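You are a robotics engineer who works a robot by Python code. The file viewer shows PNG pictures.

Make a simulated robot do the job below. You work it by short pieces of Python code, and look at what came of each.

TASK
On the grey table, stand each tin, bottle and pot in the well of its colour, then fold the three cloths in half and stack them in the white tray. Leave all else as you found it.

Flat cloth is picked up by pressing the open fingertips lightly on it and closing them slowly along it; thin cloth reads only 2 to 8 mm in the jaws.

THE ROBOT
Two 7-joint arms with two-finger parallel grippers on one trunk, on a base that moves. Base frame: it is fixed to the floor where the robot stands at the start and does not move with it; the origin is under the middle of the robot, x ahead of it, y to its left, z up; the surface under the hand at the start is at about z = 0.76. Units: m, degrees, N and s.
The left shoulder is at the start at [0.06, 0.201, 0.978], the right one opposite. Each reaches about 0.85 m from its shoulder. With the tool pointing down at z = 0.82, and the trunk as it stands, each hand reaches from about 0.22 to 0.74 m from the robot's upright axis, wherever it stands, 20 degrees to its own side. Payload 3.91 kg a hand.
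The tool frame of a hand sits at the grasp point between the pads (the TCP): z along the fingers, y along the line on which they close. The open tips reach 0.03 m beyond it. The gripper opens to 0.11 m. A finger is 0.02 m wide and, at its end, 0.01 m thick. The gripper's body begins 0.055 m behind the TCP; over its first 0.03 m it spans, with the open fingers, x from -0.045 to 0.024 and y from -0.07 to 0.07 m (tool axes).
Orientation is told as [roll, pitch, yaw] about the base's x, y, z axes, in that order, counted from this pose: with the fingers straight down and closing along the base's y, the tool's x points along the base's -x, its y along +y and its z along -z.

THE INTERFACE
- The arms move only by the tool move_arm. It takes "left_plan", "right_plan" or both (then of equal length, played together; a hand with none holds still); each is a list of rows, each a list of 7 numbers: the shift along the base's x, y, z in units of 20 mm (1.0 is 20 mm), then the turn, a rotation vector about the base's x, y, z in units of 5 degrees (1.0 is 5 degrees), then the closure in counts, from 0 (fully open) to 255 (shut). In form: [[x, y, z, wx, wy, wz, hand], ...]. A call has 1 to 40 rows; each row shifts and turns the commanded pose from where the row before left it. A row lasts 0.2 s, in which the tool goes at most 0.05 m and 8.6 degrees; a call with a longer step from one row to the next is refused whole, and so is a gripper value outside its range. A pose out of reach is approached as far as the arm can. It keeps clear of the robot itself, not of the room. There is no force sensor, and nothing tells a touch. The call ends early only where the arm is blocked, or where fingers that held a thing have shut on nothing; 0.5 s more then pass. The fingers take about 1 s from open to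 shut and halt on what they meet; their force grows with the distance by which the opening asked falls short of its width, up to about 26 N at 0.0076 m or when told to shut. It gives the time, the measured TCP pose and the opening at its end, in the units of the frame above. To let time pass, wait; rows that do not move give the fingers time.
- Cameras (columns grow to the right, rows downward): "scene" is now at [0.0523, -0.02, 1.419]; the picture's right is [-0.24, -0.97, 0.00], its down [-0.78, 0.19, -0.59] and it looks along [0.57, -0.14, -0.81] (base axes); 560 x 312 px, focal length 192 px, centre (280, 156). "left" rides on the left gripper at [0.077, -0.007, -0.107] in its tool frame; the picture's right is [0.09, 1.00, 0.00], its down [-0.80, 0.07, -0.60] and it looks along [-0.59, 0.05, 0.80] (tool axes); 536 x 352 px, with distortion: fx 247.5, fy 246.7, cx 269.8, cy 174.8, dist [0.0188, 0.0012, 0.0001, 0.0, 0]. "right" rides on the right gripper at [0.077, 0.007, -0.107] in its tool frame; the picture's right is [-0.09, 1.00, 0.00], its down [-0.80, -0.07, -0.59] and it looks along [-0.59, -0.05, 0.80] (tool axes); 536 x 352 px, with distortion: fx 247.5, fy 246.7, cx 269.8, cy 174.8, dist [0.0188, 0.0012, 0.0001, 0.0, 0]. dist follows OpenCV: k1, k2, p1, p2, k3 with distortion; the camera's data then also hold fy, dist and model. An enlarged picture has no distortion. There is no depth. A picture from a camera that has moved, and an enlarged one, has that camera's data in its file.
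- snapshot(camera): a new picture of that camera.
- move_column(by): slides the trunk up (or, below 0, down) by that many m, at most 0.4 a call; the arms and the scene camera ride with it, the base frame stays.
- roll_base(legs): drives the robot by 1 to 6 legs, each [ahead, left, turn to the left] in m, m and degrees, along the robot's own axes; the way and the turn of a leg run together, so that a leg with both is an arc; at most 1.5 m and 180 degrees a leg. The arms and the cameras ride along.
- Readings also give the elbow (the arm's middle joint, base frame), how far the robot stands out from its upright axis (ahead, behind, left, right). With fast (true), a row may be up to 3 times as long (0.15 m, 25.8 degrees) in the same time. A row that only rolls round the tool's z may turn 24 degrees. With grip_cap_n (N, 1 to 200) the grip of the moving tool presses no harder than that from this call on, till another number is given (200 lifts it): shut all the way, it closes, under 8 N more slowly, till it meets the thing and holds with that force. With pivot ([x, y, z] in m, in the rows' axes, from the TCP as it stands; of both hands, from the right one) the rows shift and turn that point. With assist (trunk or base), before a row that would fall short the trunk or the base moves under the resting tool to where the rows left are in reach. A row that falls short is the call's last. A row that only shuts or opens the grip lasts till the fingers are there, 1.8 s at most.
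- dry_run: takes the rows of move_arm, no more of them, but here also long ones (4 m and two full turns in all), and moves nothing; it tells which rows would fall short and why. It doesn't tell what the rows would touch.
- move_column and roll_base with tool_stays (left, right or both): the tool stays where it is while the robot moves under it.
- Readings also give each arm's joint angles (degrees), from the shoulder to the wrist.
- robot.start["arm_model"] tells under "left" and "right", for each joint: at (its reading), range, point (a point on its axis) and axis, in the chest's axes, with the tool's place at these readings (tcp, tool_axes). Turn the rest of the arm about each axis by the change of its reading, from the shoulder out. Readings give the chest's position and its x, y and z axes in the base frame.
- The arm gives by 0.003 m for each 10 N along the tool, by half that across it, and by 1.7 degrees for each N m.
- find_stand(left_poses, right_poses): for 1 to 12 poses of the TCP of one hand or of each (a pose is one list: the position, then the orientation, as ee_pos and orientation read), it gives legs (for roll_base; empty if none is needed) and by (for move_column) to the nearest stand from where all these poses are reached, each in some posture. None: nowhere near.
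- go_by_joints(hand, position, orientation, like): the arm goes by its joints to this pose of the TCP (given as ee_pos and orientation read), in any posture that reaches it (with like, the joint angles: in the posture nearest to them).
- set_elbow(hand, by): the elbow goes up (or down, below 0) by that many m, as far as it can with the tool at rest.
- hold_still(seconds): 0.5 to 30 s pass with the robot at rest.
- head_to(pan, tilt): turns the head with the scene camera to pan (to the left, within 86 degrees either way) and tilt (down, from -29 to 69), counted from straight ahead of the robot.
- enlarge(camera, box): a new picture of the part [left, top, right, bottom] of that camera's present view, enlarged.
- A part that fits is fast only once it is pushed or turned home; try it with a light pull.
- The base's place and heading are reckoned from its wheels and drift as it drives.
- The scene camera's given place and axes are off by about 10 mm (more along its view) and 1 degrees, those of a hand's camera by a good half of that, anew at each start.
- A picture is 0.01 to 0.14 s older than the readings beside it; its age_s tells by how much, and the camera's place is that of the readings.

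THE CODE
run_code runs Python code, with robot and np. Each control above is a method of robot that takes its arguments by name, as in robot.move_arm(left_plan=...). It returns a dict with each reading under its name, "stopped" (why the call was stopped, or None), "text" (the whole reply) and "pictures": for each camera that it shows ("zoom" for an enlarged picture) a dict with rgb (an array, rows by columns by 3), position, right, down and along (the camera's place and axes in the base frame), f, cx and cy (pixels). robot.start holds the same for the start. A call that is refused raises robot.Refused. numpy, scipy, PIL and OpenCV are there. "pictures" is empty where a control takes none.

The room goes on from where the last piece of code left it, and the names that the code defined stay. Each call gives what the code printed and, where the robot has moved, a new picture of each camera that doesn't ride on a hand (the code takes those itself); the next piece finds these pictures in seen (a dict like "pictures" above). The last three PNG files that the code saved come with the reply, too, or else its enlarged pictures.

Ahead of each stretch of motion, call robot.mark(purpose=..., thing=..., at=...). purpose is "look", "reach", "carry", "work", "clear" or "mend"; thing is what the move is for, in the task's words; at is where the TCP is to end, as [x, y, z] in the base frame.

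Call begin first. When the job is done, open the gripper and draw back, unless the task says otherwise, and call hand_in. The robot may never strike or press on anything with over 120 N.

Request:
begin()

```text
The code runs in /workdir/runs/start0.
time_s: 0.0
left_ee_pos: [0.4293, 0.1192, 1.003]
left_orientation: [0.0, 0.1, 0.0]
left_opening: 0.11
left_joint angles: [-23.5, 19.9, -0.6, 94.4, -18.9, 74.5, 29.4]
left_elbow: [0.166, 0.267, 1.292]
right_ee_pos: [0.4141, -0.1638, 1.0409]
right_orientation: [0.0, 0.1, 0.0]
right_opening: 0.11
right_joint angles: [-15.4, 13.0, 5.5, 93.7, -20.2, 81.3, 25.2]
right_elbow: [0.1329, -0.295, 1.294]
trunk travel left (down, up): [-0.422, 0.168]
robot x, y, heading: [0.0006, -0.0018, 0.1]
stands out: [0.48, 0.29, 0.34, 0.37]
chest position: [0.0016, -0.0001, 0.9774]
chest axes: [[1.0, 0.0, -0.0016], [0.0, 1.0, 0.0001], [0.0016, -0.0001, 1.0]]
head pan, tilt: [-13.9, 53.7]
at 0 s; pictures: scene
```

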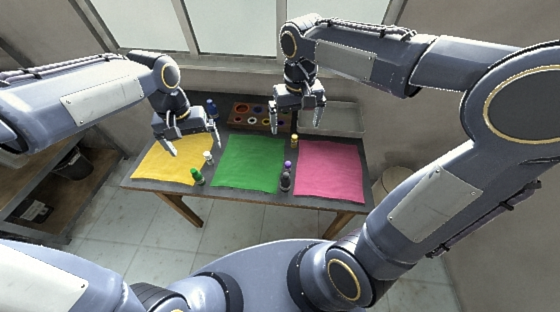

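```python
import os
from PIL import Image
print(robot.start.keys())
print(robot.start['arm_model'])
def sv(p,name,scale=1):
    im=Image.fromarray(np.asarray(p['rgb']).astype(np.uint8))
    if scale!=1: im=im.resize((int(im.width*scale),int(im.height*scale)),Image.LANCZOS)
    im.save(name)
z=robot.enlarge(camera='scene',box=[110,80,390,236])
print(z['text'])
Z0=z['pictures']['zoom']; print({k:v for k,v in Z0.items() if k!='rgb'},Z0['rgb'].shape)
sv(Z0,'a.png',1)
L0=robot.snapshot(camera='left')['pictures']['left']; R0=robot.snapshot(camera='right')['pictures']['right']
print({k:v for k,v in L0.items() if k!='rgb'})
sv(L0,'b.png',2); sv(R0,'c.png',2)
```

```text
dict_keys(['stopped', 'text', 'time_s', 'left_ee_pos', 'left_orientation', 'left_opening', 'left_joint angles', 'left_elbow', 'right_ee_pos', 'right_orientation', 'right_opening', 'right_joint angles', 'right_elbow', 'trunk travel left (down, up)', 'robot x, y, heading', 'stands out', 'chest position', 'chest axes', 'head pan, tilt', 'pictures', 'arm_model'])
{'left': {'at': [-23.51, 19.93, -0.6, 94.42, -18.9, 74.53, 29.43], 'range': [[-129.0, 129.0], [-84.0, 118.0], [-147.0, 147.0], [2.0, 152.0], [-164.0, 164.0], [-115.0, 115.0], [-172.0, 172.0]], 'point': [[0.0587, 0.1463, -0.1509], [0.0584, 0.2015, 0.0003], [0.09, 0.2213, 0.0946], [0.1636, 0.2674, 0.3147], [0.2475, 0.2201, 0.2883], [0.4257, 0.1195, 0.2322], [0.4258, 0.1195, 0.1621]], 'axis': [[-0.0015, 0.343, 0.9393], [0.3994, 0.8613, -0.3139], [-0.3111, -0.1947, -0.9302], [0.3903, 0.8662, -0.3119], [-0.84, 0.4738, 0.2646], [0.4914, 0.8709, 0.0006], [-0.0021, 0.0006, 1.0]], 'slides': [False, False, False, False, False, False, False], 'tcp': [0.4261, 0.1194, 0.0271], 'tool_axes': [[-1.0, 0.0, -0.0021], [0.0, 1.0, -0.0006], [0.0021, -0.0006, -1.0]]}, 'right': {'at':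 [-15.4, 13.03, 5.45, 93.68, -20.17, 81.29, 25.22], 'range': [[-129.0, 129.0], [-84.0, 118.0], [-147.0, 147.0], [2.0, 152.0], [-164.0, 164.0], [-115.0, 115.0], [-172.0, 172.0]], 'point': [[0.0587, -0.1461, -0.1508], [0.0584, -0.2013, 0.0003], [0.0803, -0.2294, 0.0953], [0.1314, -0.2952, 0.3168], [0.2207, -0.253, 0.3018], [0.4104, -0.1635, 0.2701], [0.4105, -0.1636, 0.2001]], 'axis': [[0.0015, 0.3428, -0.9394], [-0.266, 0.9057, 0.3301], [0.2158, -0.2778, 0.9361], [-0.354, 0.8712, 0.3401], [0.8943, 0.4218, -0.1497], [-0.4268, 0.9044, -0.0009], [0.002, -0.0001, -1.0]], 'slides': [False, False, False, False, False, False, False], 'tcp': [0.4108, -0.1636, 0.0651], 'tool_axes': [[-1.0, -0.0008, -0.002], [-0.0008, 1.0, -0.0001], [0.002, -0.0001, -1.0]]}}
2.00 times; it has an f, cx and cy of its own
{'position': array([ 0.0523, -0.02  ,  1.419 ]), 'right': array([-2.400e-01, -9.708e-01,  3.000e-04]), 'down': array([-0.7829,  0.1934, -0.5914]), 'along': array([ 0.574 , -0.1421, -0.8064]), 'f': 384.3, 'cx': 340.0, 'cy': 152.0, 'age_s': 0.036} (312, 560, 3)
{'position': array([0.3516, 0.1126, 1.11  ]), 'right': array([-8.740e-02,  9.962e-01, -2.000e-04]), 'down': array([0.802 , 0.0705, 0.5933]), 'along': array([ 0.591 ,  0.0517, -0.8051]), 'f': 247.5, 'cx': 269.8, 'cy': 174.8, 'fy': 246.7, 'dist': array([0.0188, 0.0012, 0.0001, 0.    , 0.    ]), 'model': 'radial', 'age_s': 0.05}
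at 0 s; pictures: a.png, b.png, c.png
```

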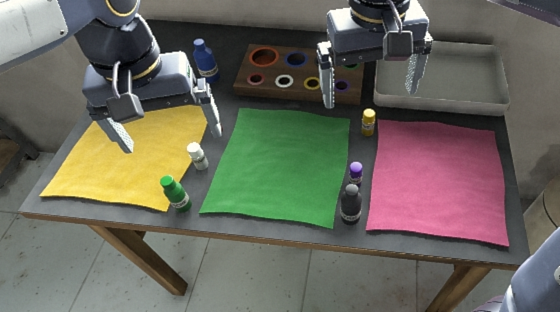

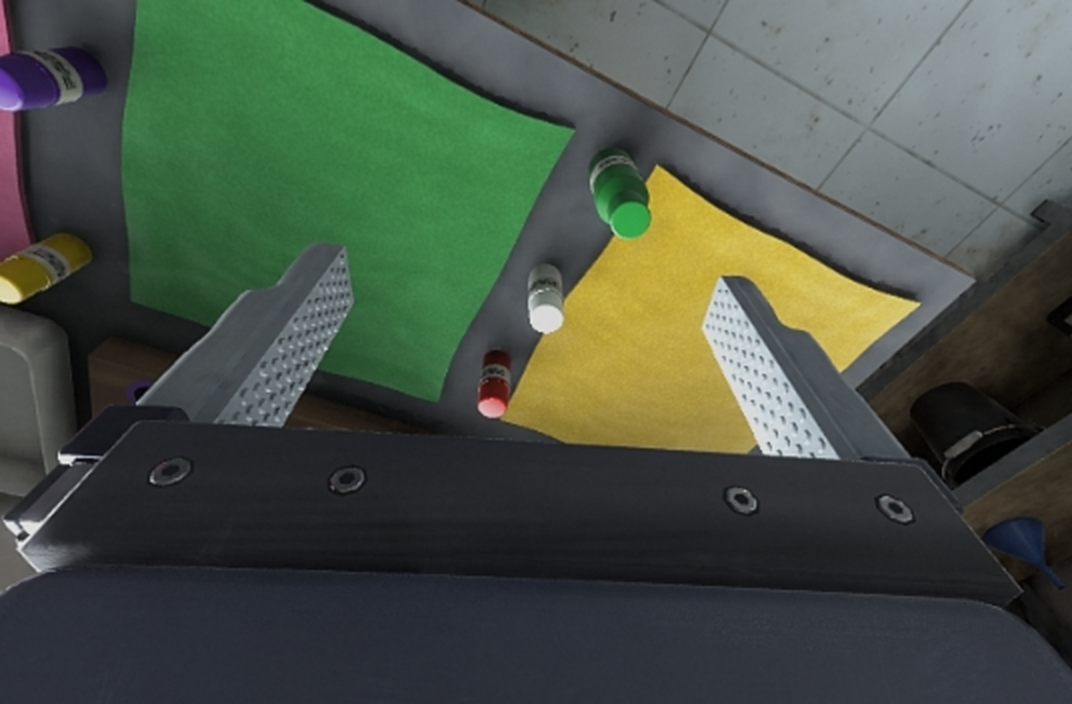

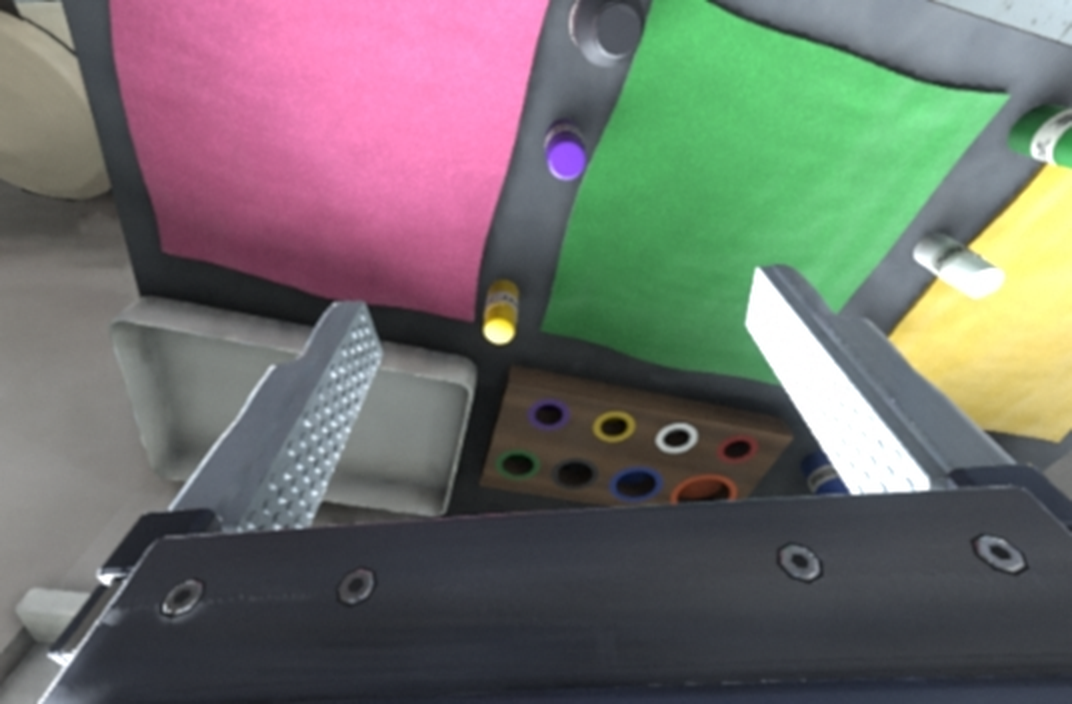

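```python
def zoom(cam,box,name=None,scale=2):
    z=robot.enlarge(camera=cam,box=box)['pictures']['zoom']
    if name: sv(z,name,scale)
    return z
Z1=zoom('scene',[130,80,250,147],'a.png')
Z2=zoom('scene',[220,85,320,141],'b.png')
Z3=zoom('scene',[110,130,250,208],'c.png')
for z in (Z1,Z2,Z3): print({k:v for k,v in z.items() if k!='rgb'},z['rgb'].shape)
```

```text
{'position': array([ 0.0523, -0.02  ,  1.419 ]), 'right': array([-2.400e-01, -9.708e-01,  3.000e-04]), 'down': array([-0.7829,  0.1934, -0.5914]), 'along': array([ 0.574 , -0.1421, -0.8064]), 'f': 894.7, 'cx': 699.1, 'cy': 353.9, 'age_s': 0.036} (312, 560, 3)
{'position': array([ 0.0523, -0.02  ,  1.419 ]), 'right': array([-2.400e-01, -9.708e-01,  3.000e-04]), 'down': array([-0.7829,  0.1934, -0.5914]), 'along': array([ 0.574 , -0.1421, -0.8064]), 'f': 1070.5, 'cx': 335.7, 'cy': 395.6, 'age_s': 0.036} (312, 560, 3)
{'position': array([ 0.0523, -0.02  ,  1.419 ]), 'right': array([-2.400e-01, -9.708e-01,  3.000e-04]), 'down': array([-0.7829,  0.1934, -0.5914]), 'along': array([ 0.574 , -0.1421, -0.8064]), 'f': 768.6, 'cx': 680.0, 'cy': 104.0, 'age_s': 0.036} (312, 560, 3)
at 0 s; pictures: a.png, b.png, c.png
```

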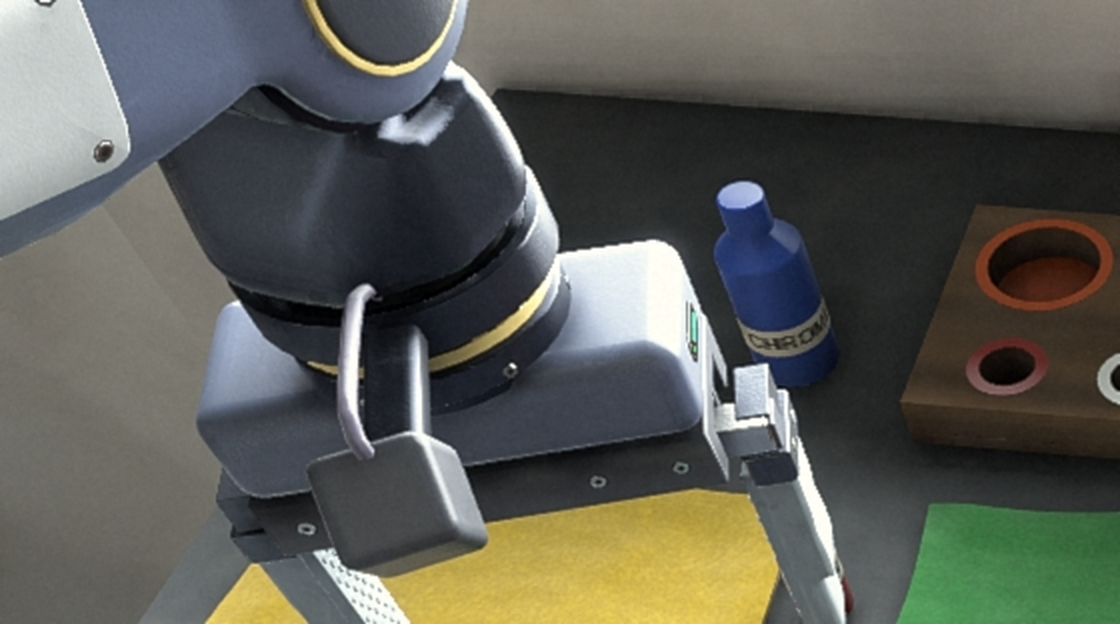

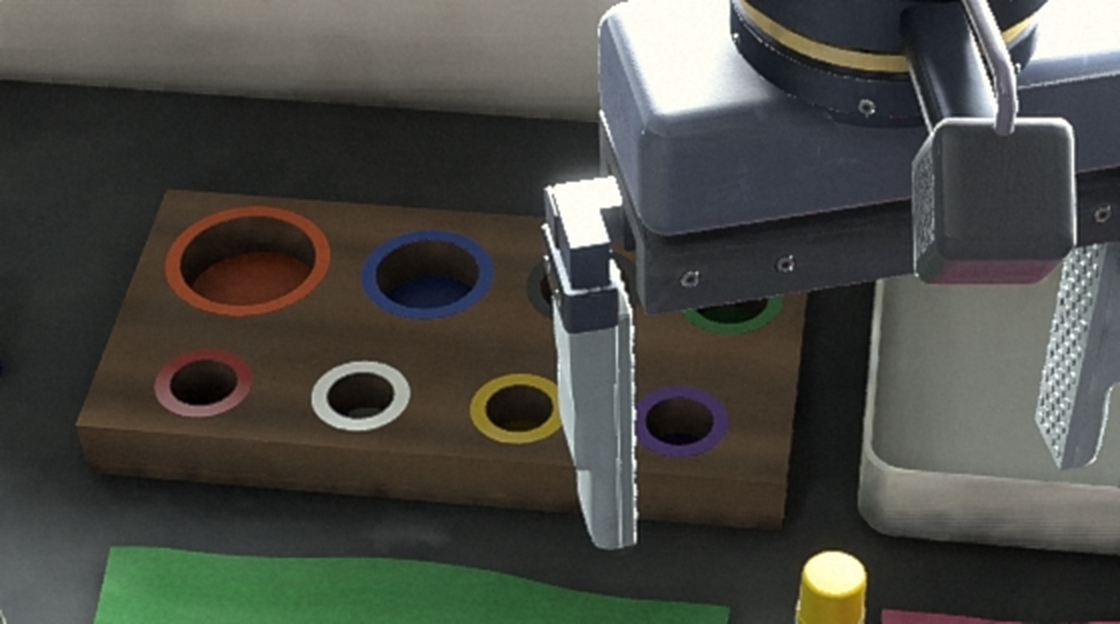

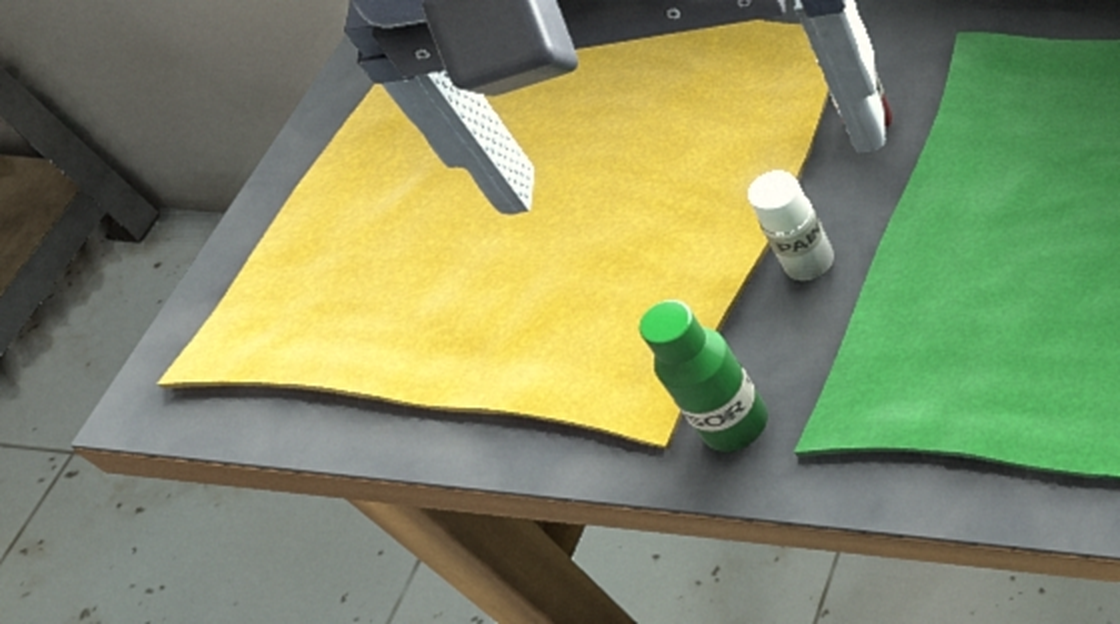

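```python
import cv2
def ray(p,u,v):
    x=(u-p['cx'])/p['f']; y=(v-p['cy'])/p.get('fy',p['f'])
    if 'dist' in p and p['dist'] is not None:
        k1,k2=p['dist'][:2]
        x0,y0=x,y
        for i in range(8):
            r2=x*x+y*y; s=1+k1*r2+k2*r2*r2; x=x0/s; y=y0/s
    d=np.array(p['along'])+x*np.array(p['right'])+y*np.array(p['down'])
    return np.array(p['position']),d/np.linalg.norm(d)
def bp(p,u,v,z=0.76,s=1):
    # s: display scale
    if s!=1: u=(u+0.5)/s-0.5; v=(v+0.5)/s-0.5
    o,d=ray(p,u,v); return o+d*(z-o[2])/d[2]
def proj(p,X):
    X=np.asarray(X,float)-np.array(p['position'])
    a=X@np.array(p['along']); x=X@np.array(p['right'])/a; y=X@np.array(p['down'])/a
    if 'dist' in p and p['dist'] is not None:
        k1,k2=p['dist'][:2]; r2=x*x+y*y; s=1+k1*r2+k2*r2*r2; x=x*s;y=y*s
    return np.stack([p['cx']+p['f']*x,p['cy']+p.get('fy',p['f'])*y],-1)
def tri(obs):
    A=np.zeros((3,3));b=np.zeros(3);rs=[]
    for p,u,v,s in obs:
        o,d=ray(p,(u+0.5)/s-0.5,(v+0.5)/s-0.5); M=np.eye(3)-np.outer(d,d);A+=M;b+=M@o;rs.append((o,M))
    X=np.linalg.solve(A,b); return X,[round(float(np.linalg.norm(M@(X-o))),4) for o,M in rs]
np.set_printoptions(precision=4,suppress=True)
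Z4=zoom('scene',[240,125,380,203],'a.png')
Z5=zoom('scene',[280,90,380,146],'b.png')
Z6=zoom('scene',[255,128,335,200],'c.png')
for z in (Z4,Z5,Z6): print({k:v for k,v in z.items() if k in('f','cx','cy')},z['rgb'].shape)
for n,(u,v) in dict(tabFL=(20,213),tabFR=(522,263),yFL=(42,195),yFR=(167,210),gFL=(200,212),gFR=(333,228),gBL=(240,108),gBR=(350,117),pFL=(367,231),pFR=(508,245),pBL=(373,121),pBR=(495,131)).items(): print(n,bp(Z0,u,v))
```

```text
{'f': 768.6, 'cx': 160.0, 'cy': 124.0} (312, 560, 3)
{'f': 1070.5, 'cx': 1.4, 'cy': 367.7} (312, 560, 3)
{'f': 832.6, 'cx': 215.0, 'cy': 121.3} (312, 560, 3)
tabFL [0.5277 0.49   0.76  ]
tabFR [ 0.2103 -0.3883  0.76  ]
yFL [0.5601 0.4574 0.76  ]
yFR [0.4671 0.2184 0.76  ]
gFL [0.4476 0.1572 0.76  ]
gFR [ 0.3546 -0.0815  0.76  ]
gBL [0.7    0.0588 0.76  ]
gBR [ 0.6119 -0.182   0.76  ]
pFL [ 0.3337 -0.1411  0.76  ]
pFR [ 0.2464 -0.3807  0.76  ]
pBL [ 0.5878 -0.2294  0.76  ]
pBR [ 0.495  -0.4834  0.76  ]
at 0 s; pictures: a.png, b.png, c.png
```

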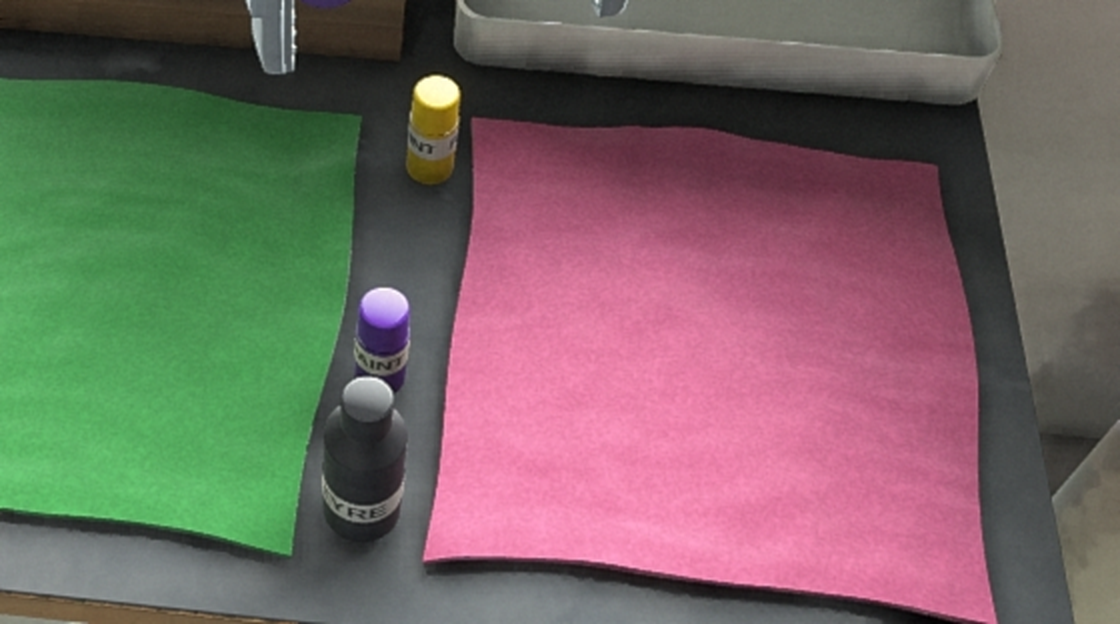

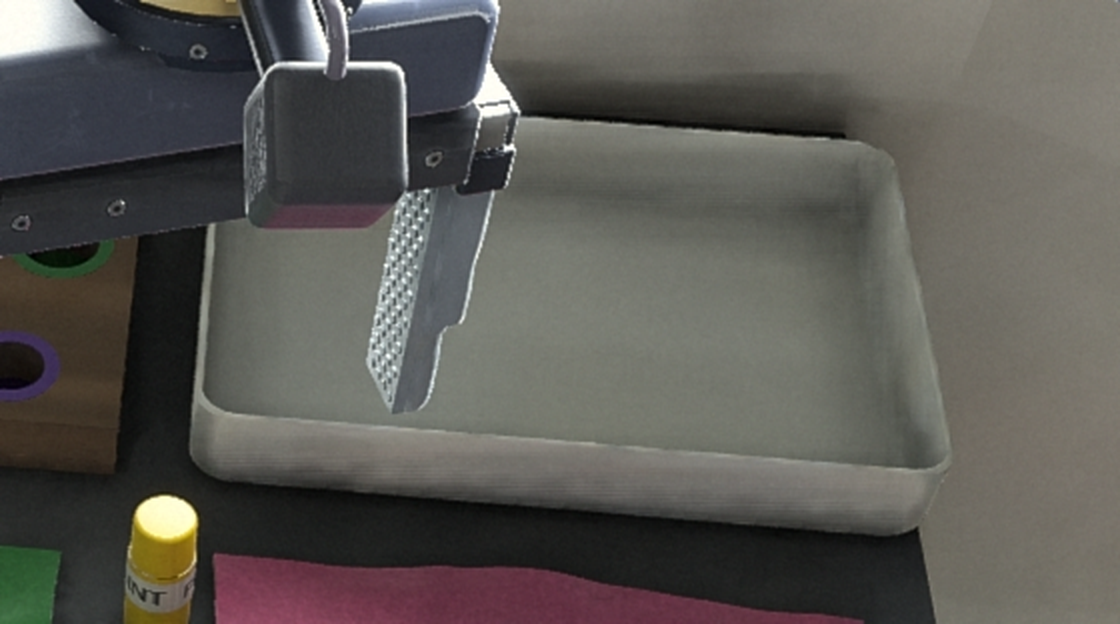

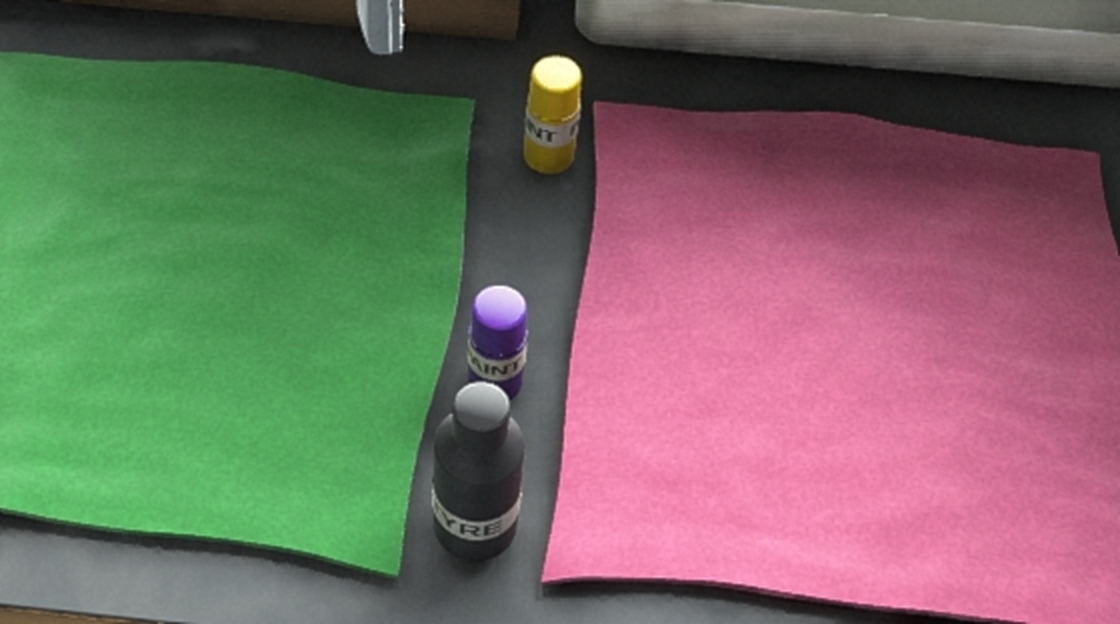

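```python
ZR1=zoom('right',[225,160,425,270],'a.png')
ZR2=zoom('right',[200,0,400,180],'b.png')
ZL1=zoom('left',[190,55,390,225],'c.png')
for z in (ZR1,ZR2,ZL1): print({k:v for k,v in z.items() if k!='rgb'},z['rgb'].shape)
```

```text
{'position': array([ 0.3367, -0.1564,  1.147 ]), 'right': array([0.0879, 0.9961, 0.0001]), 'down': array([ 0.8019, -0.0707,  0.5933]), 'along': array([ 0.591 , -0.0521, -0.805 ]), 'f': 667.3, 'cx': 120.7, 'cy': 67.1, 'age_s': 0.043} (351, 536, 3)
{'position': array([ 0.3367, -0.1564,  1.147 ]), 'right': array([0.0879, 0.9961, 0.0001]), 'down': array([ 0.8019, -0.0707,  0.5933]), 'along': array([ 0.591 , -0.0521, -0.805 ]), 'f': 485.6, 'cx': 209.3, 'cy': 340.6, 'age_s': 0.043} (351, 536, 3)
{'position': array([0.3516, 0.1126, 1.11  ]), 'right': array([-0.0874,  0.9962, -0.0002]), 'down': array([0.802 , 0.0705, 0.5933]), 'along': array([ 0.591 ,  0.0517, -0.8051]), 'f': 511.2, 'cx': 226.7, 'cy': 247.0, 'age_s': 0.05} (351, 536, 3)
at 0 s; pictures: a.png, b.png, c.png
```

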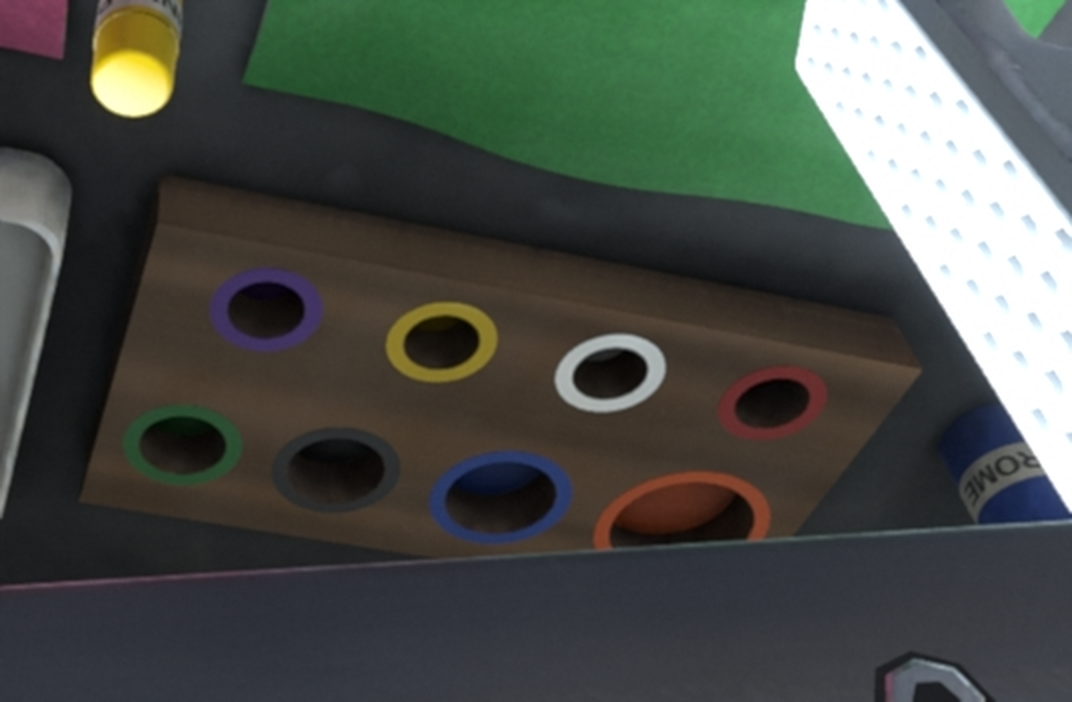

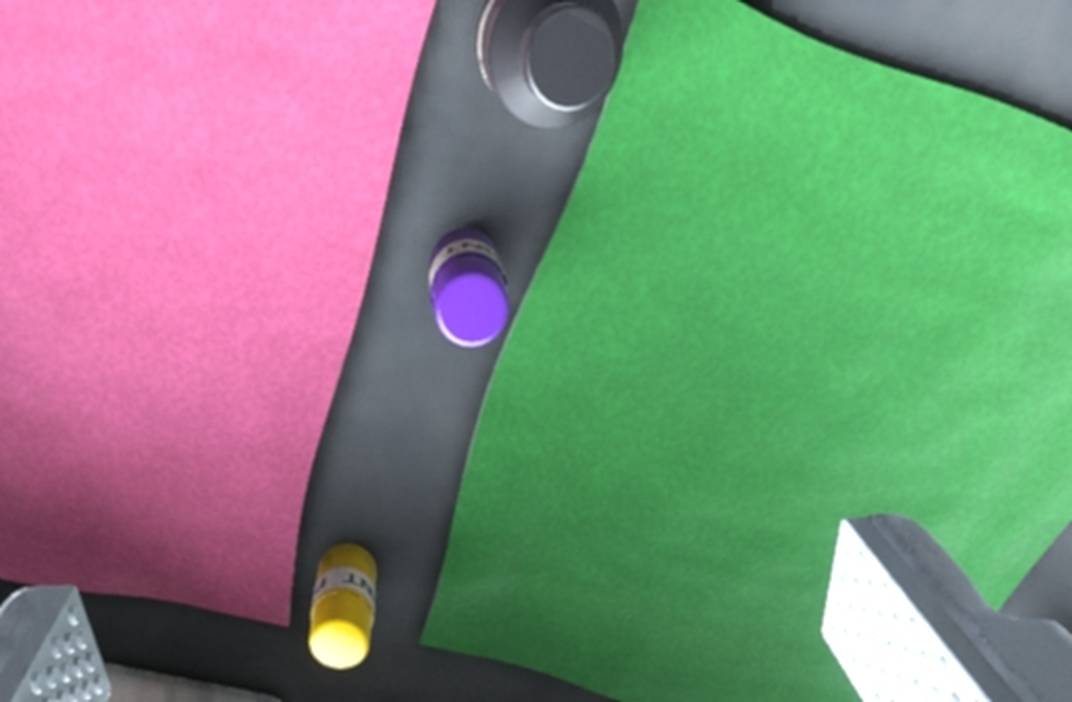

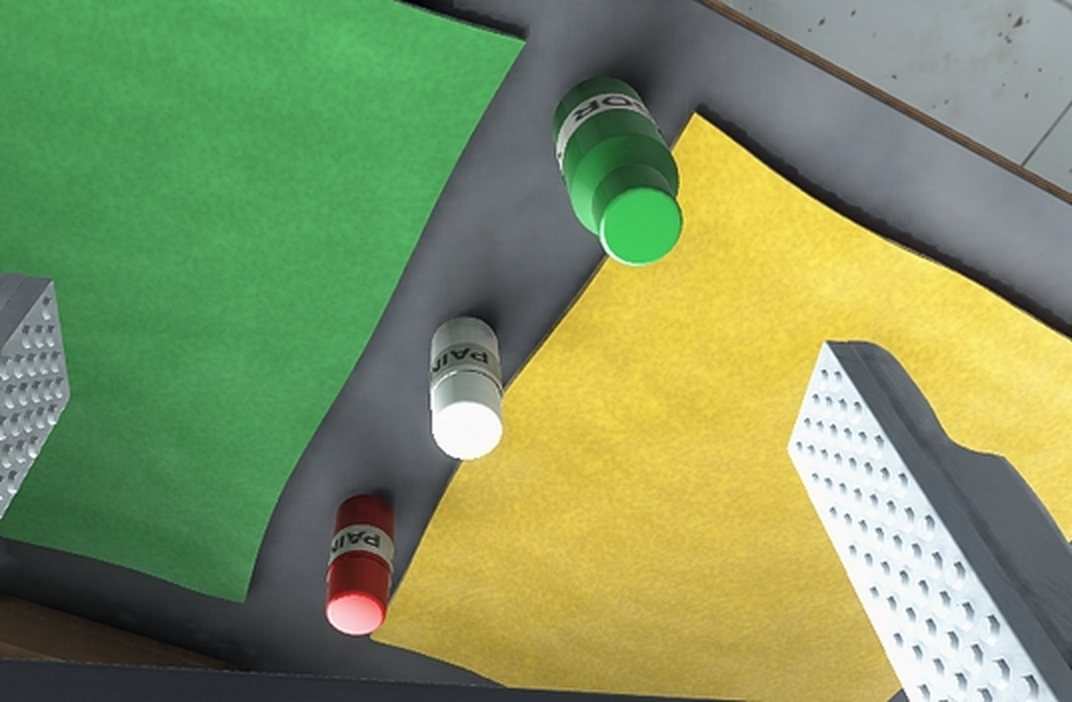

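```python
obs0=dict(
 w_or=[(Z2,247,261,2),(ZR1,682,523,2)], w_bl=[(Z2,428,274,2),(ZR1,501,496,2)], w_rd=[(Z2,203,383,2),(ZR1,773,402,2)],
 w_wh=[(Z2,361,396,2),(ZR1,610,373,2)], w_ye=[(Z2,520,408,2),(ZR1,442,342,2)], w_pu=[(Z2,681,422,2),(ZR1,266,309,2)],
 t_ye=[(Z4,436,92,2),(ZR2,338,645,2)], t_pu=[(Z4,384,307,2),(ZR2,472,308,2)], t_bk=[(Z4,367,400,2),(ZR2,571,56,2)],
 t_gr=[(Z3,666,322,2),(ZL1,641,226,2)], t_wh=[(Z3,775,190,2),(ZL1,469,429,2)],
 gBR=[(Z4,361,116,2),(ZR2,421,645,2),(L0,131,300,2)], pBL=[(Z4,472,118,2),(ZR2,289,626,2)], gFL=[(Z3,797,453,2),(ZL1,525,41,2),(R0,1008,93,2)],
 yFR=[(Z3,667,445,2),(ZL1,695,112,2)], gBL=[(Z3,957,32,2),(ZL1,245,601,2)], yFL=[(Z3,159,384,2),(L0,920,302,2)],tabFL=[(Z3,74,447,2),(L0,974,281,2)],
 pBR=[(Z4,937,165,2),(R0,162,251,2)],rackFRb=[(Z2,781,526,2),(ZR1,162,178,2),(L0,108,340,2)],rackFLt=[(Z2,79,426,2),(ZR1,921,371,2)])
th=np.radians(-19.9); eu=np.array([np.cos(th),np.sin(th),0]); ev=np.array([-np.sin(th),np.cos(th),0])
for k,o in obs0.items():
    X,r=tri(o); print(k,X,r,'uv',round(X@eu,3),round(X@ev,3))
print(bp(Z1,741,196,0.86,2),bp(Z1,797,360,0.76,2))
```

```text
w_or [ 0.807  -0.0169  0.8034] [0.004, 0.004] uv 0.765 0.259
w_bl [ 0.7796 -0.0916  0.8049] [0.003, 0.003] uv 0.764 0.179
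w_rd [0.7354 0.0098 0.8038] [0.0035, 0.0035] uv 0.688 0.26
w_wh [ 0.7141 -0.0525  0.803 ] [0.0028, 0.0028] uv 0.689 0.194
w_ye [ 0.6907 -0.1146  0.8042] [0.0025, 0.0025] uv 0.688 0.127
w_pu [ 0.6667 -0.1765  0.8053] [0.0019, 0.0019] uv 0.687 0.061
t_ye [ 0.5454 -0.2043  0.8378] [0.0024, 0.0024] uv 0.582 -0.006
t_pu [ 0.4243 -0.145   0.8386] [0.0032, 0.0032] uv 0.448 0.008
t_bk [ 0.3589 -0.119   0.8738] [0.0036, 0.0036] uv 0.378 0.01
t_gr [0.4243 0.1604 0.9145] [0.0042, 0.0042] uv 0.344 0.295
t_wh [0.4852 0.1264 0.9037] [0.0021, 0.0021] uv 0.413 0.284
gBR [ 0.5746 -0.1745  0.7912] [0.0047, 0.0035, 0.007] uv 0.6 0.031
pBL [ 0.5647 -0.2326  0.7897] [0.0014, 0.0014] uv 0.61 -0.027
gFL [0.4236 0.1433 0.7875] [0.0087, 0.0045, 0.0046] uv 0.35 0.279
yFR [0.4255 0.1903 0.8245] [0.0054, 0.0054] uv 0.335 0.324
gBL [0.6338 0.0539 0.8178] [0.0073, 0.0073] uv 0.578 0.266
yFL [0.5337 0.4358 0.7776] [0.012, 0.012] uv 0.353 0.591
tabFL [0.5187 0.4796 0.7627] [0.011, 0.011] uv 0.325 0.628
pBR [ 0.4796 -0.4653  0.7846] [0.0011, 0.0011] uv 0.609 -0.274
rackFRb [ 0.6123 -0.2061  0.7906] [0.0041, 0.0024, 0.0051] uv 0.646 0.015
rackFLt [0.7219 0.0614 0.8046] [0.0032, 0.0032] uv 0.658 0.303
[0.8299 0.1198 0.86  ] [0.8216 0.1198 0.76  ]
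at 0 s; pictures: none, as the robot has not moved
```

```python
from scipy.spatial.transform import Rotation as Rot
R0tool=np.diag([-1.,1.,-1.])
def Rtool(ori): return Rot.from_euler('xyz',ori,degrees=True).as_matrix()@R0tool
S=robot.start
def toolpt(S,h,p): return np.array(S[h+'_ee_pos'])+Rtool(S[h+'_orientation'])@np.array(p)
for h,P in (('left',L0),('right',R0)):
    for x in (0.01,-0.01):
        for y in (-0.055,0.055):
            X=toolpt(S,h,[x,y,0.03]); print(h,x,y,(proj(P,X)+.5)*2-.5, proj(S['pictures']['scene'],X))
FL=zoom('left',[140,100,400,200],'a.png'); FR=zoom('right',[140,100,410,200],'b.png'); FS=zoom('scene',[155,105,335,170],'c.png')
for h,P in (('left',FL),('right',FR)):
    for x in (0.01,-0.01):
        for y in (-0.055,0.055):
            X=toolpt(S,h,[x,y,0.03]); print(h,x,y,(proj(P,X)+.5)*2-.5, (proj(FS,X)+.5)*2-.5)
```

```text
left 0.01 -0.055 [358.2544 248.1471] [221.5265 153.5072]
left 0.01 0.055 [719.5901 276.9781] [182.0404 160.9661]
left -0.01 -0.055 [366.4661 305.4405] [221.0892 148.2857]
left -0.01 0.055 [701.3357 330.1913] [182.4108 155.4425]
right 0.01 -0.055 [357.0914 277.7175] [317.2545 131.0987]
right 0.01 0.055 [720.4029 248.6564] [280.5884 137.9006]
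right -0.01 -0.055 [375.7285 331.1499] [314.8877 126.3376]
right -0.01 0.055 [712.2946 306.2243] [278.9152 132.8644]
left 0.01 -0.055 [159.9172 242.8442] [414.37   412.1849]
left 0.01 0.055 [906.3873 302.5154] [168.6153 458.6083]
left -0.01 -0.055 [176.5631 361.4803] [411.6485 379.6875]
left -0.01 0.055 [868.9554 412.7928] [170.9204 424.2302]
right 0.01 -0.055 [151.5624 305.732 ] [1010.1662  272.7184]
right 0.01 0.055 [874.7376 247.753 ] [781.9624 315.0522]
right -0.01 -0.055 [188.3783 412.4181] [995.4358 243.0858]
right -0.01 0.055 [858.8985 362.6195] [771.5482 283.7076]
at 0 s; pictures: a.png, b.png, c.png
```

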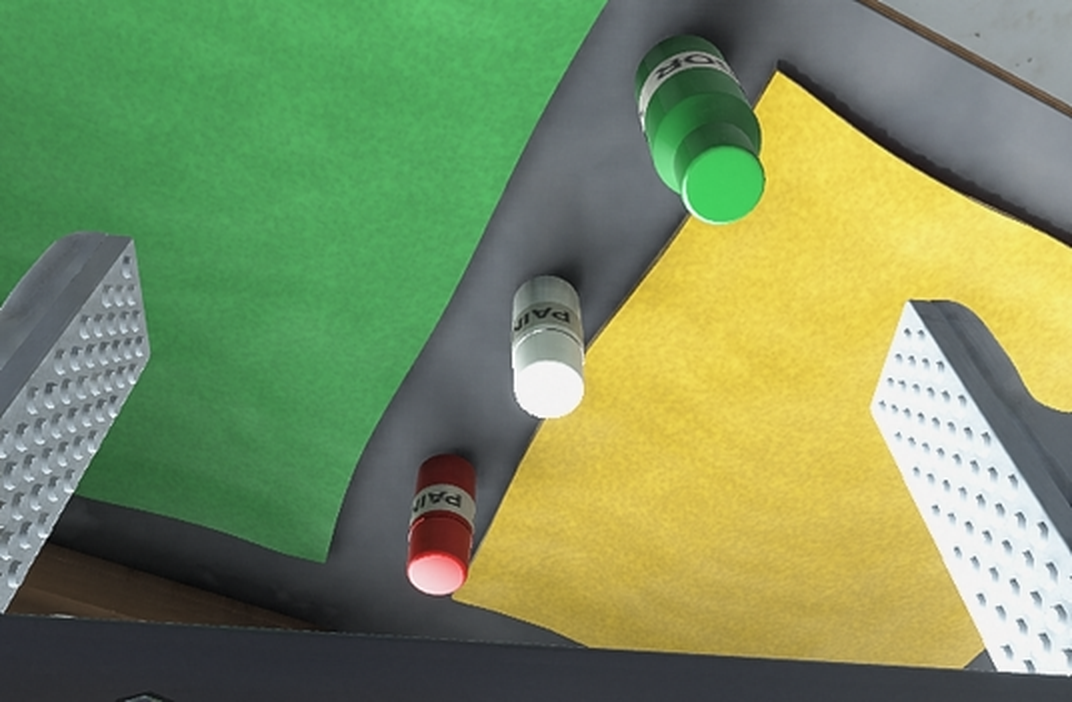

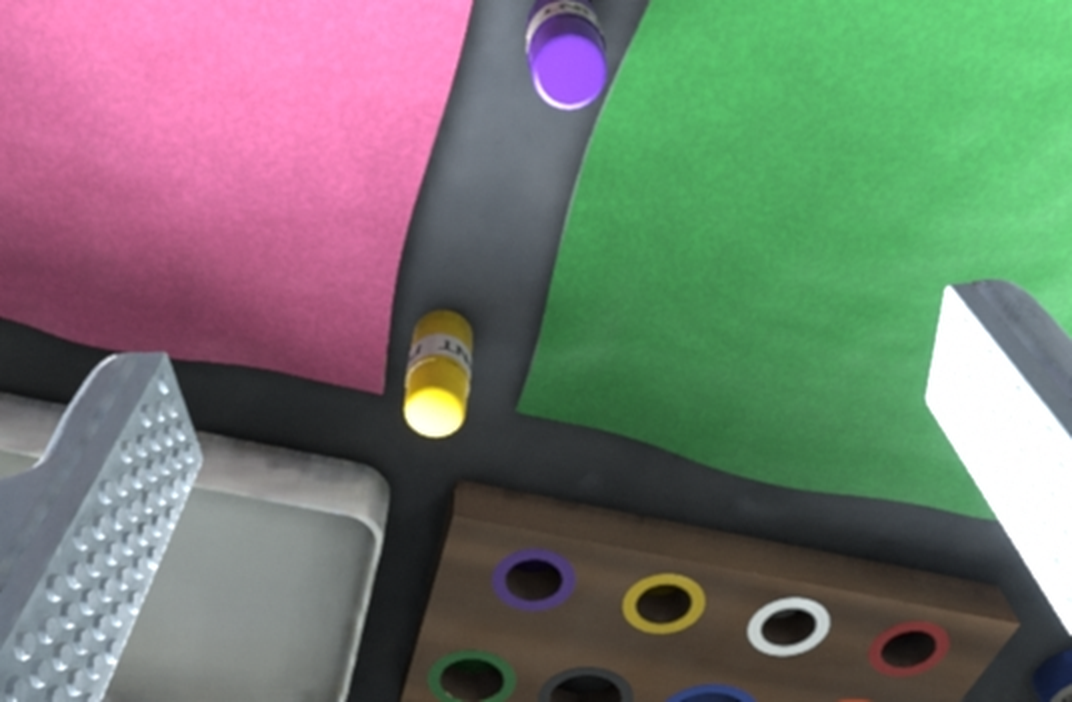

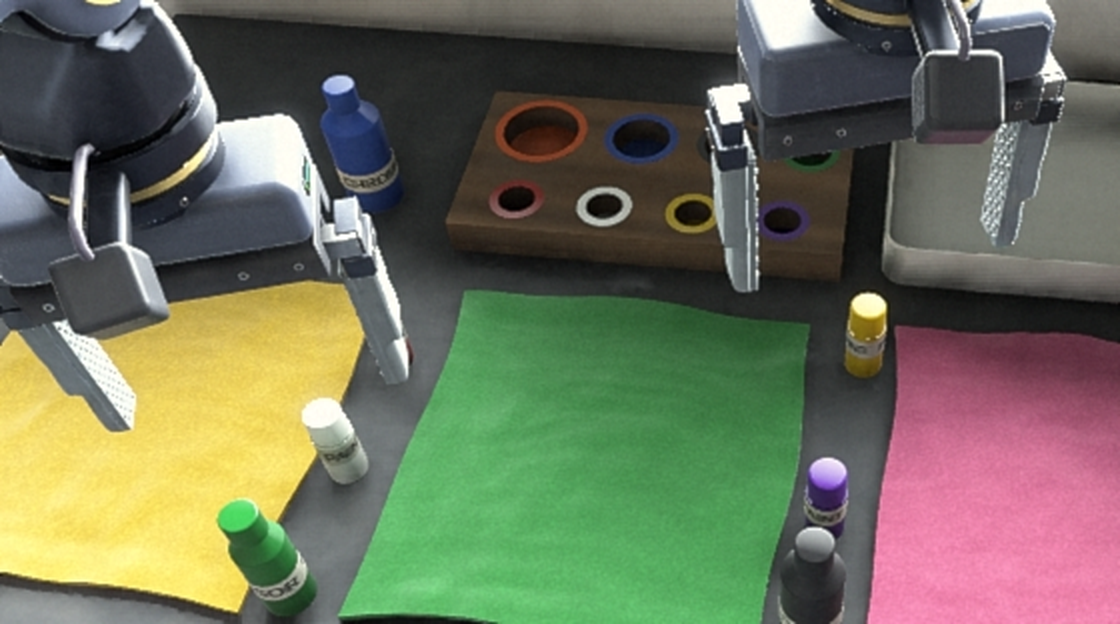

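```python
from scipy.optimize import least_squares
CAL={'scene':np.zeros(6),'left':np.zeros(6),'right':np.zeros(6)}
def tag(p,cam,st,stand=0):
    p['cam']=cam;p['st']={k:v for k,v in st.items() if k not in('pictures','arm_model','text')};p['stand']=stand;return p
for p in (Z0,Z1,Z2,Z3,Z4,Z5,Z6,FS): tag(p,'scene',S)
for p in (L0,ZL1,FL): tag(p,'left',S)
for p in (R0,ZR1,ZR2,FR): tag(p,'right',S)
def corr(p,c=None,T=None):
    if c is None: c=CAL[p['cam']]
    M=np.stack([p['right'],p['down'],p['along']],1).astype(float)
    U,_,Vt=np.linalg.svd(M);M=U@Vt
    q=dict(p); pos=np.array(p['position'])+M@c[3:]
    M2=M@Rot.from_rotvec(c[:3]).as_matrix()
    if T is not None:
        Rz=Rot.from_rotvec([0,0,T[2]]).as_matrix(); pos=Rz@pos+np.array([T[0],T[1],0]); M2=Rz@M2
    q['position']=pos;q['right'],q['down'],q['along']=M2.T; return q
def px(u,v,s): return np.array([(u+.5)/s-.5,(v+.5)/s-.5])
tips=[(FL,'left',(0.01,-1),132,238),(FL,'left',(-0.01,-1),150,357),(FL,'left',(0.01,1),908,301),(FL,'left',(-0.01,1),870,410),
(FR,'right',(0.01,-1),166,353),(FR,'right',(-0.01,-1),202,460),(FR,'right',(0.01,1),947,286),(FR,'right',(-0.01,1),925,400),
(FS,'left',(0.01,1),133,428),(FS,'left',(-0.01,1),135,396),(FS,'left',(0.01,-1),388,383),(FS,'right',(0.01,1),758,289),(FS,'right',(0.01,-1),994,244),(FS,'right',(-0.01,-1),980,215)]
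screws=[(L0,'left',0,169,471),(L0,'left',1,347,480),(L0,'left',2,741,501),(L0,'left',3,895,509),
(R0,'right',0,182,598),(R0,'right',1,356,585),(R0,'right',2,800,562),(R0,'right',3,998,553),
(Z1,'left',3,307,529),(Z1,'left',1,599,482),(Z1,'left',0,681,468),(Z2,'right',3,690,278),(Z2,'right',2,786,264),(Z5,'right',0,434,158)]
OBS={k:list(v) for k,v in obs0.items()}
OBS['gBR']=[(Z4,361,116,2),(ZR2,421,645,2),(L0,131,300,2)]
def plane_of(k):
    if k.startswith('w_') or k=='rackFLt': return 'rack'
    if k in('gBR','pBL','gFL','yFR','gBL','yFL','pBR','yBL','yBR','pFL','pFR','gFR'): return 'cloth'
    if k.startswith('tab') or k=='rackFRb': return 'table'
    return None
def BA(nstand=1,verbose=True,extra=None):
    keys=list(OBS); X0=[]
    for k in keys:
        if k in PT: X0.append(PT[k])
        else:
            o=OBS[k]
            X0.append(tri([(corr(p),u,v,s) for p,u,v,s in o])[0] if len(o)>1 else bp(corr(o[0][0]),o[0][1],o[0][2],0.77,o[0][3]))
    x0=np.concatenate([CAL['scene'],CAL['left'],CAL['right'],G,np.zeros(3*(nstand-1)),np.ravel(X0)])
    ng=len(G)
    def un(x):
        c=dict(scene=x[:6],left=x[6:12],right=x[12:18]); g=x[18:18+ng]
        T=list(x[18+ng:18+ng+3*(nstand-1)].reshape(-1,3))+[None]
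        return c,g,T,x[18+ng+3*(nstand-1):].reshape(-1,3)
    def res(x,lab=False):
        c,g,T,X=un(x); r=[];L=[];cache={}
        def cp(p,useT=True):
            key=(id(p),useT)
            if key not in cache: cache[key]=corr(p,c[p['cam']],T[p['stand']] if useT else None)
            return cache[key]
        for n in c:
            sr,st=(np.radians(1),0.01) if n=='scene' else (np.radians(.6),0.006)
            r+=list(c[n][:3]/sr)+list(c[n][3:]/st);L+=['prior '+n]*6
        # g: table z, rack z, cloth z, tip halfwidth, tip y off, tip z, screw x, screw z, y0..y3
        r+=[(g[0]-0.76)/0.008,(g[2]-g[0]-0.005)/0.002,(g[3]-0.01)/0.0005,(g[4])/0.0007,(g[5]-0.03)/0.001,(g[8]+g[11])/0.003,(g[9]+g[10])/0.003];L+=['g']*7
        for t in T[:-1]: r+=[t[0]/0.01,t[1]/0.01,t[2]/0.02];L+=['T']*3
        for p,h,(xx,sy),u,v in tips:
            P=toolpt(p['st'],h,[np.sign(xx)*g[3],sy*(p['st'][h+'_opening']/2+g[4]),g[5]]);q=cp(p,False)
            d=np.linalg.norm(P-q['position']); sg=np.hypot(1.0,q['f']*(0.0003 if p['cam']!='scene' else 0.001)/d)
            r+=list((proj(q,P)-px(u,v,2))/sg);L+=['tip %s %s'%(p['cam'],h)]*2
        for p,h,i,u,v in screws:
            P=toolpt(p['st'],h,[g[6],g[8+i],g[7]]);q=cp(p,False)
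            d=np.linalg.norm(P-q['position']); sg=np.hypot(0.7,q['f']*(0.0002 if p['cam']!='scene' else 0.001)/d)
            r+=list((proj(q,P)-px(u,v,2))/sg);L+=['screw %s %s %d'%(p['cam'],h,i)]*2
        for k,P in zip(keys,X):
            for p,u,v,s in OBS[k]:
                q=cp(p);d=np.linalg.norm(P-q['position']); sg=np.hypot(0.6,q['f']*0.0006/d)
                r+=list((proj(q,P)-px(u,v,s))/sg);L+=[k+' '+p['cam']]*2
            pl=plane_of(k)
            if pl: r.append((P[2]-g[{'table':0,'rack':1,'cloth':2}[pl]])/{'table':0.001,'rack':0.0003,'cloth':0.0015}[pl]);L.append(k+' plane')
        return (np.array(r),L) if lab else np.array(r)
    sol=least_squares(res,x0,loss='soft_l1',f_scale=2,x_scale=0.01)
    c,g,T,X=un(sol.x)
    for n in c: CAL[n]=c[n].copy()
    G[:]=g
    for k,P in zip(keys,X): PT[k]=P.copy()
    r,L=res(sol.x,True)
    cov=np.linalg.pinv(sol.jac.T@sol.jac); sd=np.sqrt(np.diag(cov)); sX=un(sd)[3]
    if verbose:
        print('cost',sol.cost,len(r),len(x0))
        for n in c: print(n,np.degrees(c[n][:3]),c[n][3:]*1000)
        print('g',g,'sd',sd[18:21]);print('T',T)
        print([(l,round(v,1)) for l,v in zip(L,r) if abs(v)>2])
        for k,P,s in zip(keys,X,sX): print(k,P,'uv',round(P@eu,4),round(P@ev,4),'sd',(s*1000).round(1))
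    return T
PT={};G=np.array([0.76,0.79,0.765,0.01,0,0.03,0.024,-0.06,-0.05,-0.03,0.03,0.05])
BA();
```

```text
cost 20.564297524632817 187 93
scene [-0.4019 -0.1859 -0.457 ] [12.3571  6.9875  9.6545]
left [0.2651 0.7016 0.0621] [-0.2151  0.9811  3.9315]
right [ 0.4529 -0.0117  0.522 ] [-6.1571 -6.1507  9.4214]
g [ 0.7606  0.7876  0.7646  0.0097  0.0006  0.0296  0.0235 -0.064  -0.046
 -0.0252  0.025   0.0456] sd [0.0023 0.0032 0.0021]
T [None]
[('rackFRb left', np.float64(-2.1))]
w_or [ 0.8028 -0.0238  0.7875] uv 0.763 0.2509 sd [3.5 1.4 3.2]
w_bl [ 0.7772 -0.0985  0.7876] uv 0.7643 0.1719 sd [3.3 1.3 3.2]
w_rd [0.7323 0.0032 0.7876] uv 0.6875 0.2522 sd [2.9 1.3 3.2]
w_wh [ 0.71   -0.0593  0.7876] uv 0.6878 0.1859 sd [2.8 1.2 3.2]
w_ye [ 0.6879 -0.1215  0.7876] uv 0.6881 0.1199 sd [2.6 1.2 3.2]
w_pu [ 0.665  -0.1838  0.7876] uv 0.6879 0.0535 sd [2.5 1.3 3.2]
t_ye [ 0.5467 -0.213   0.8162] uv 0.5865 -0.0142 sd [4.8 1.7 6.5]
t_pu [ 0.4219 -0.1523  0.8213] uv 0.4485 0.0004 sd [1.7 0.7 3.2]
t_bk [ 0.3556 -0.1261  0.8582] uv 0.3773 0.0025 sd [1.2 0.6 2.4]
t_gr [0.4504 0.1735 0.8504] uv 0.3645 0.3165 sd [1.9 1.2 3.7]
t_wh [0.5391 0.1378 0.8158] uv 0.46 0.3131 sd [3.7 1.2 5.1]
gBR [ 0.5834 -0.1835  0.7646] uv 0.611 0.026 sd [2.1 1.1 2.2]
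pBL [ 0.5678 -0.2422  0.7646] uv 0.6163 -0.0345 sd [2.3 1.2 2.5]
gFL [0.426  0.1451 0.7633] uv 0.3512 0.2815 sd [1.5 0.8 2.1]
yFR [0.4427 0.2033 0.7648] uv 0.3471 0.3418 sd [1.5 1.  2.4]
gBL [0.6713 0.0515 0.7643] uv 0.6137 0.2769 sd [2.9 1.1 2.5]
yFL [0.5309 0.438  0.7651] uv 0.3501 0.5925 sd [2.  2.2 2.4]
tabFL [0.5092 0.4732 0.7602] uv 0.3177 0.6182 sd [1.8 2.4 2.4]
pBR [ 0.4777 -0.4762  0.7649] uv 0.6113 -0.2852 sd [2.1 2.2 2.4]
rackFRb [ 0.6235 -0.2167  0.7613] uv 0.66 0.0085 sd [2.4 1.2 2.3]
rackFLt [0.7198 0.0552 0.7876] uv 0.6581 0.2969 sd [2.8 1.3 3.2]
at 0 s; pictures: none, as the robot has not moved
```

```python
ZF=zoom('scene',[110,160,390,312],'a.png')
tag(ZF,'scene',S)
def uv(P): P=np.asarray(P); return np.array([P@eu,P@ev,P[2]])
def W(u,v,z): return u*eu+v*ev+np.array([0,0,z])
print(uv(bp(corr(Z0),181,295,0)))
print('red',uv(bp(corr(ZL1),354,613,0.817,2)),'blue top',uv(bp(corr(Z1),741,196,0.87,2)),'blue base',uv(bp(corr(Z1),797,360,0.76,2)))
for n,(u,v) in dict(gr=(183,444),bk=(336,469)).items(): print(n,uv(bp(corr(ZR1),u,v,0.7876,2)))
print('table back',uv(bp(corr(Z1),497,92,0.76,2)))
print('tray',[uv(bp(corr(Z5),u,v,0.80,2)) for u,v in ((205,410),(950,468),(890,142))],uv(bp(corr(Z5),560,507,0.76,2)))
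yaw=-19.9
lp=[list(W(0.764,0.045,0.86))+[0,0,yaw],list(W(0.745,0.38,0.9))+[0,0,yaw],list(W(0.3645,0.3165,0.85))+[0,0,yaw],list(W(0.764,0.172,0.95))+[0,0,yaw]]
rp=[list(W(0.764,0.105,0.93))+[0,0,yaw],list(W(0.377,0.0,0.85))+[0,0,yaw]]
print(robot.find_stand(left_poses=lp,right_poses=rp)['text'])
```

```text
[0.3796 0.5892 0.    ]
red [0.5526 0.3092 0.817 ] blue top [0.7007 0.3673 0.87  ] blue base [0.7077 0.3732 0.76  ]
gr [0.7648 0.0412 0.7876]
bk [0.7644 0.1029 0.7876]
table back [0.9086 0.6201 0.76  ]
tray [array([ 0.6595, -0.026 ,  0.8   ]), array([ 0.6617, -0.3129,  0.8   ]), array([ 0.857 , -0.3148,  0.8   ])] [ 0.6614 -0.1727  0.76  ]
legs: [[0.225, -0.075, 0.0]]
by: -0.1
at 0 s; pictures: scene, a.png
```

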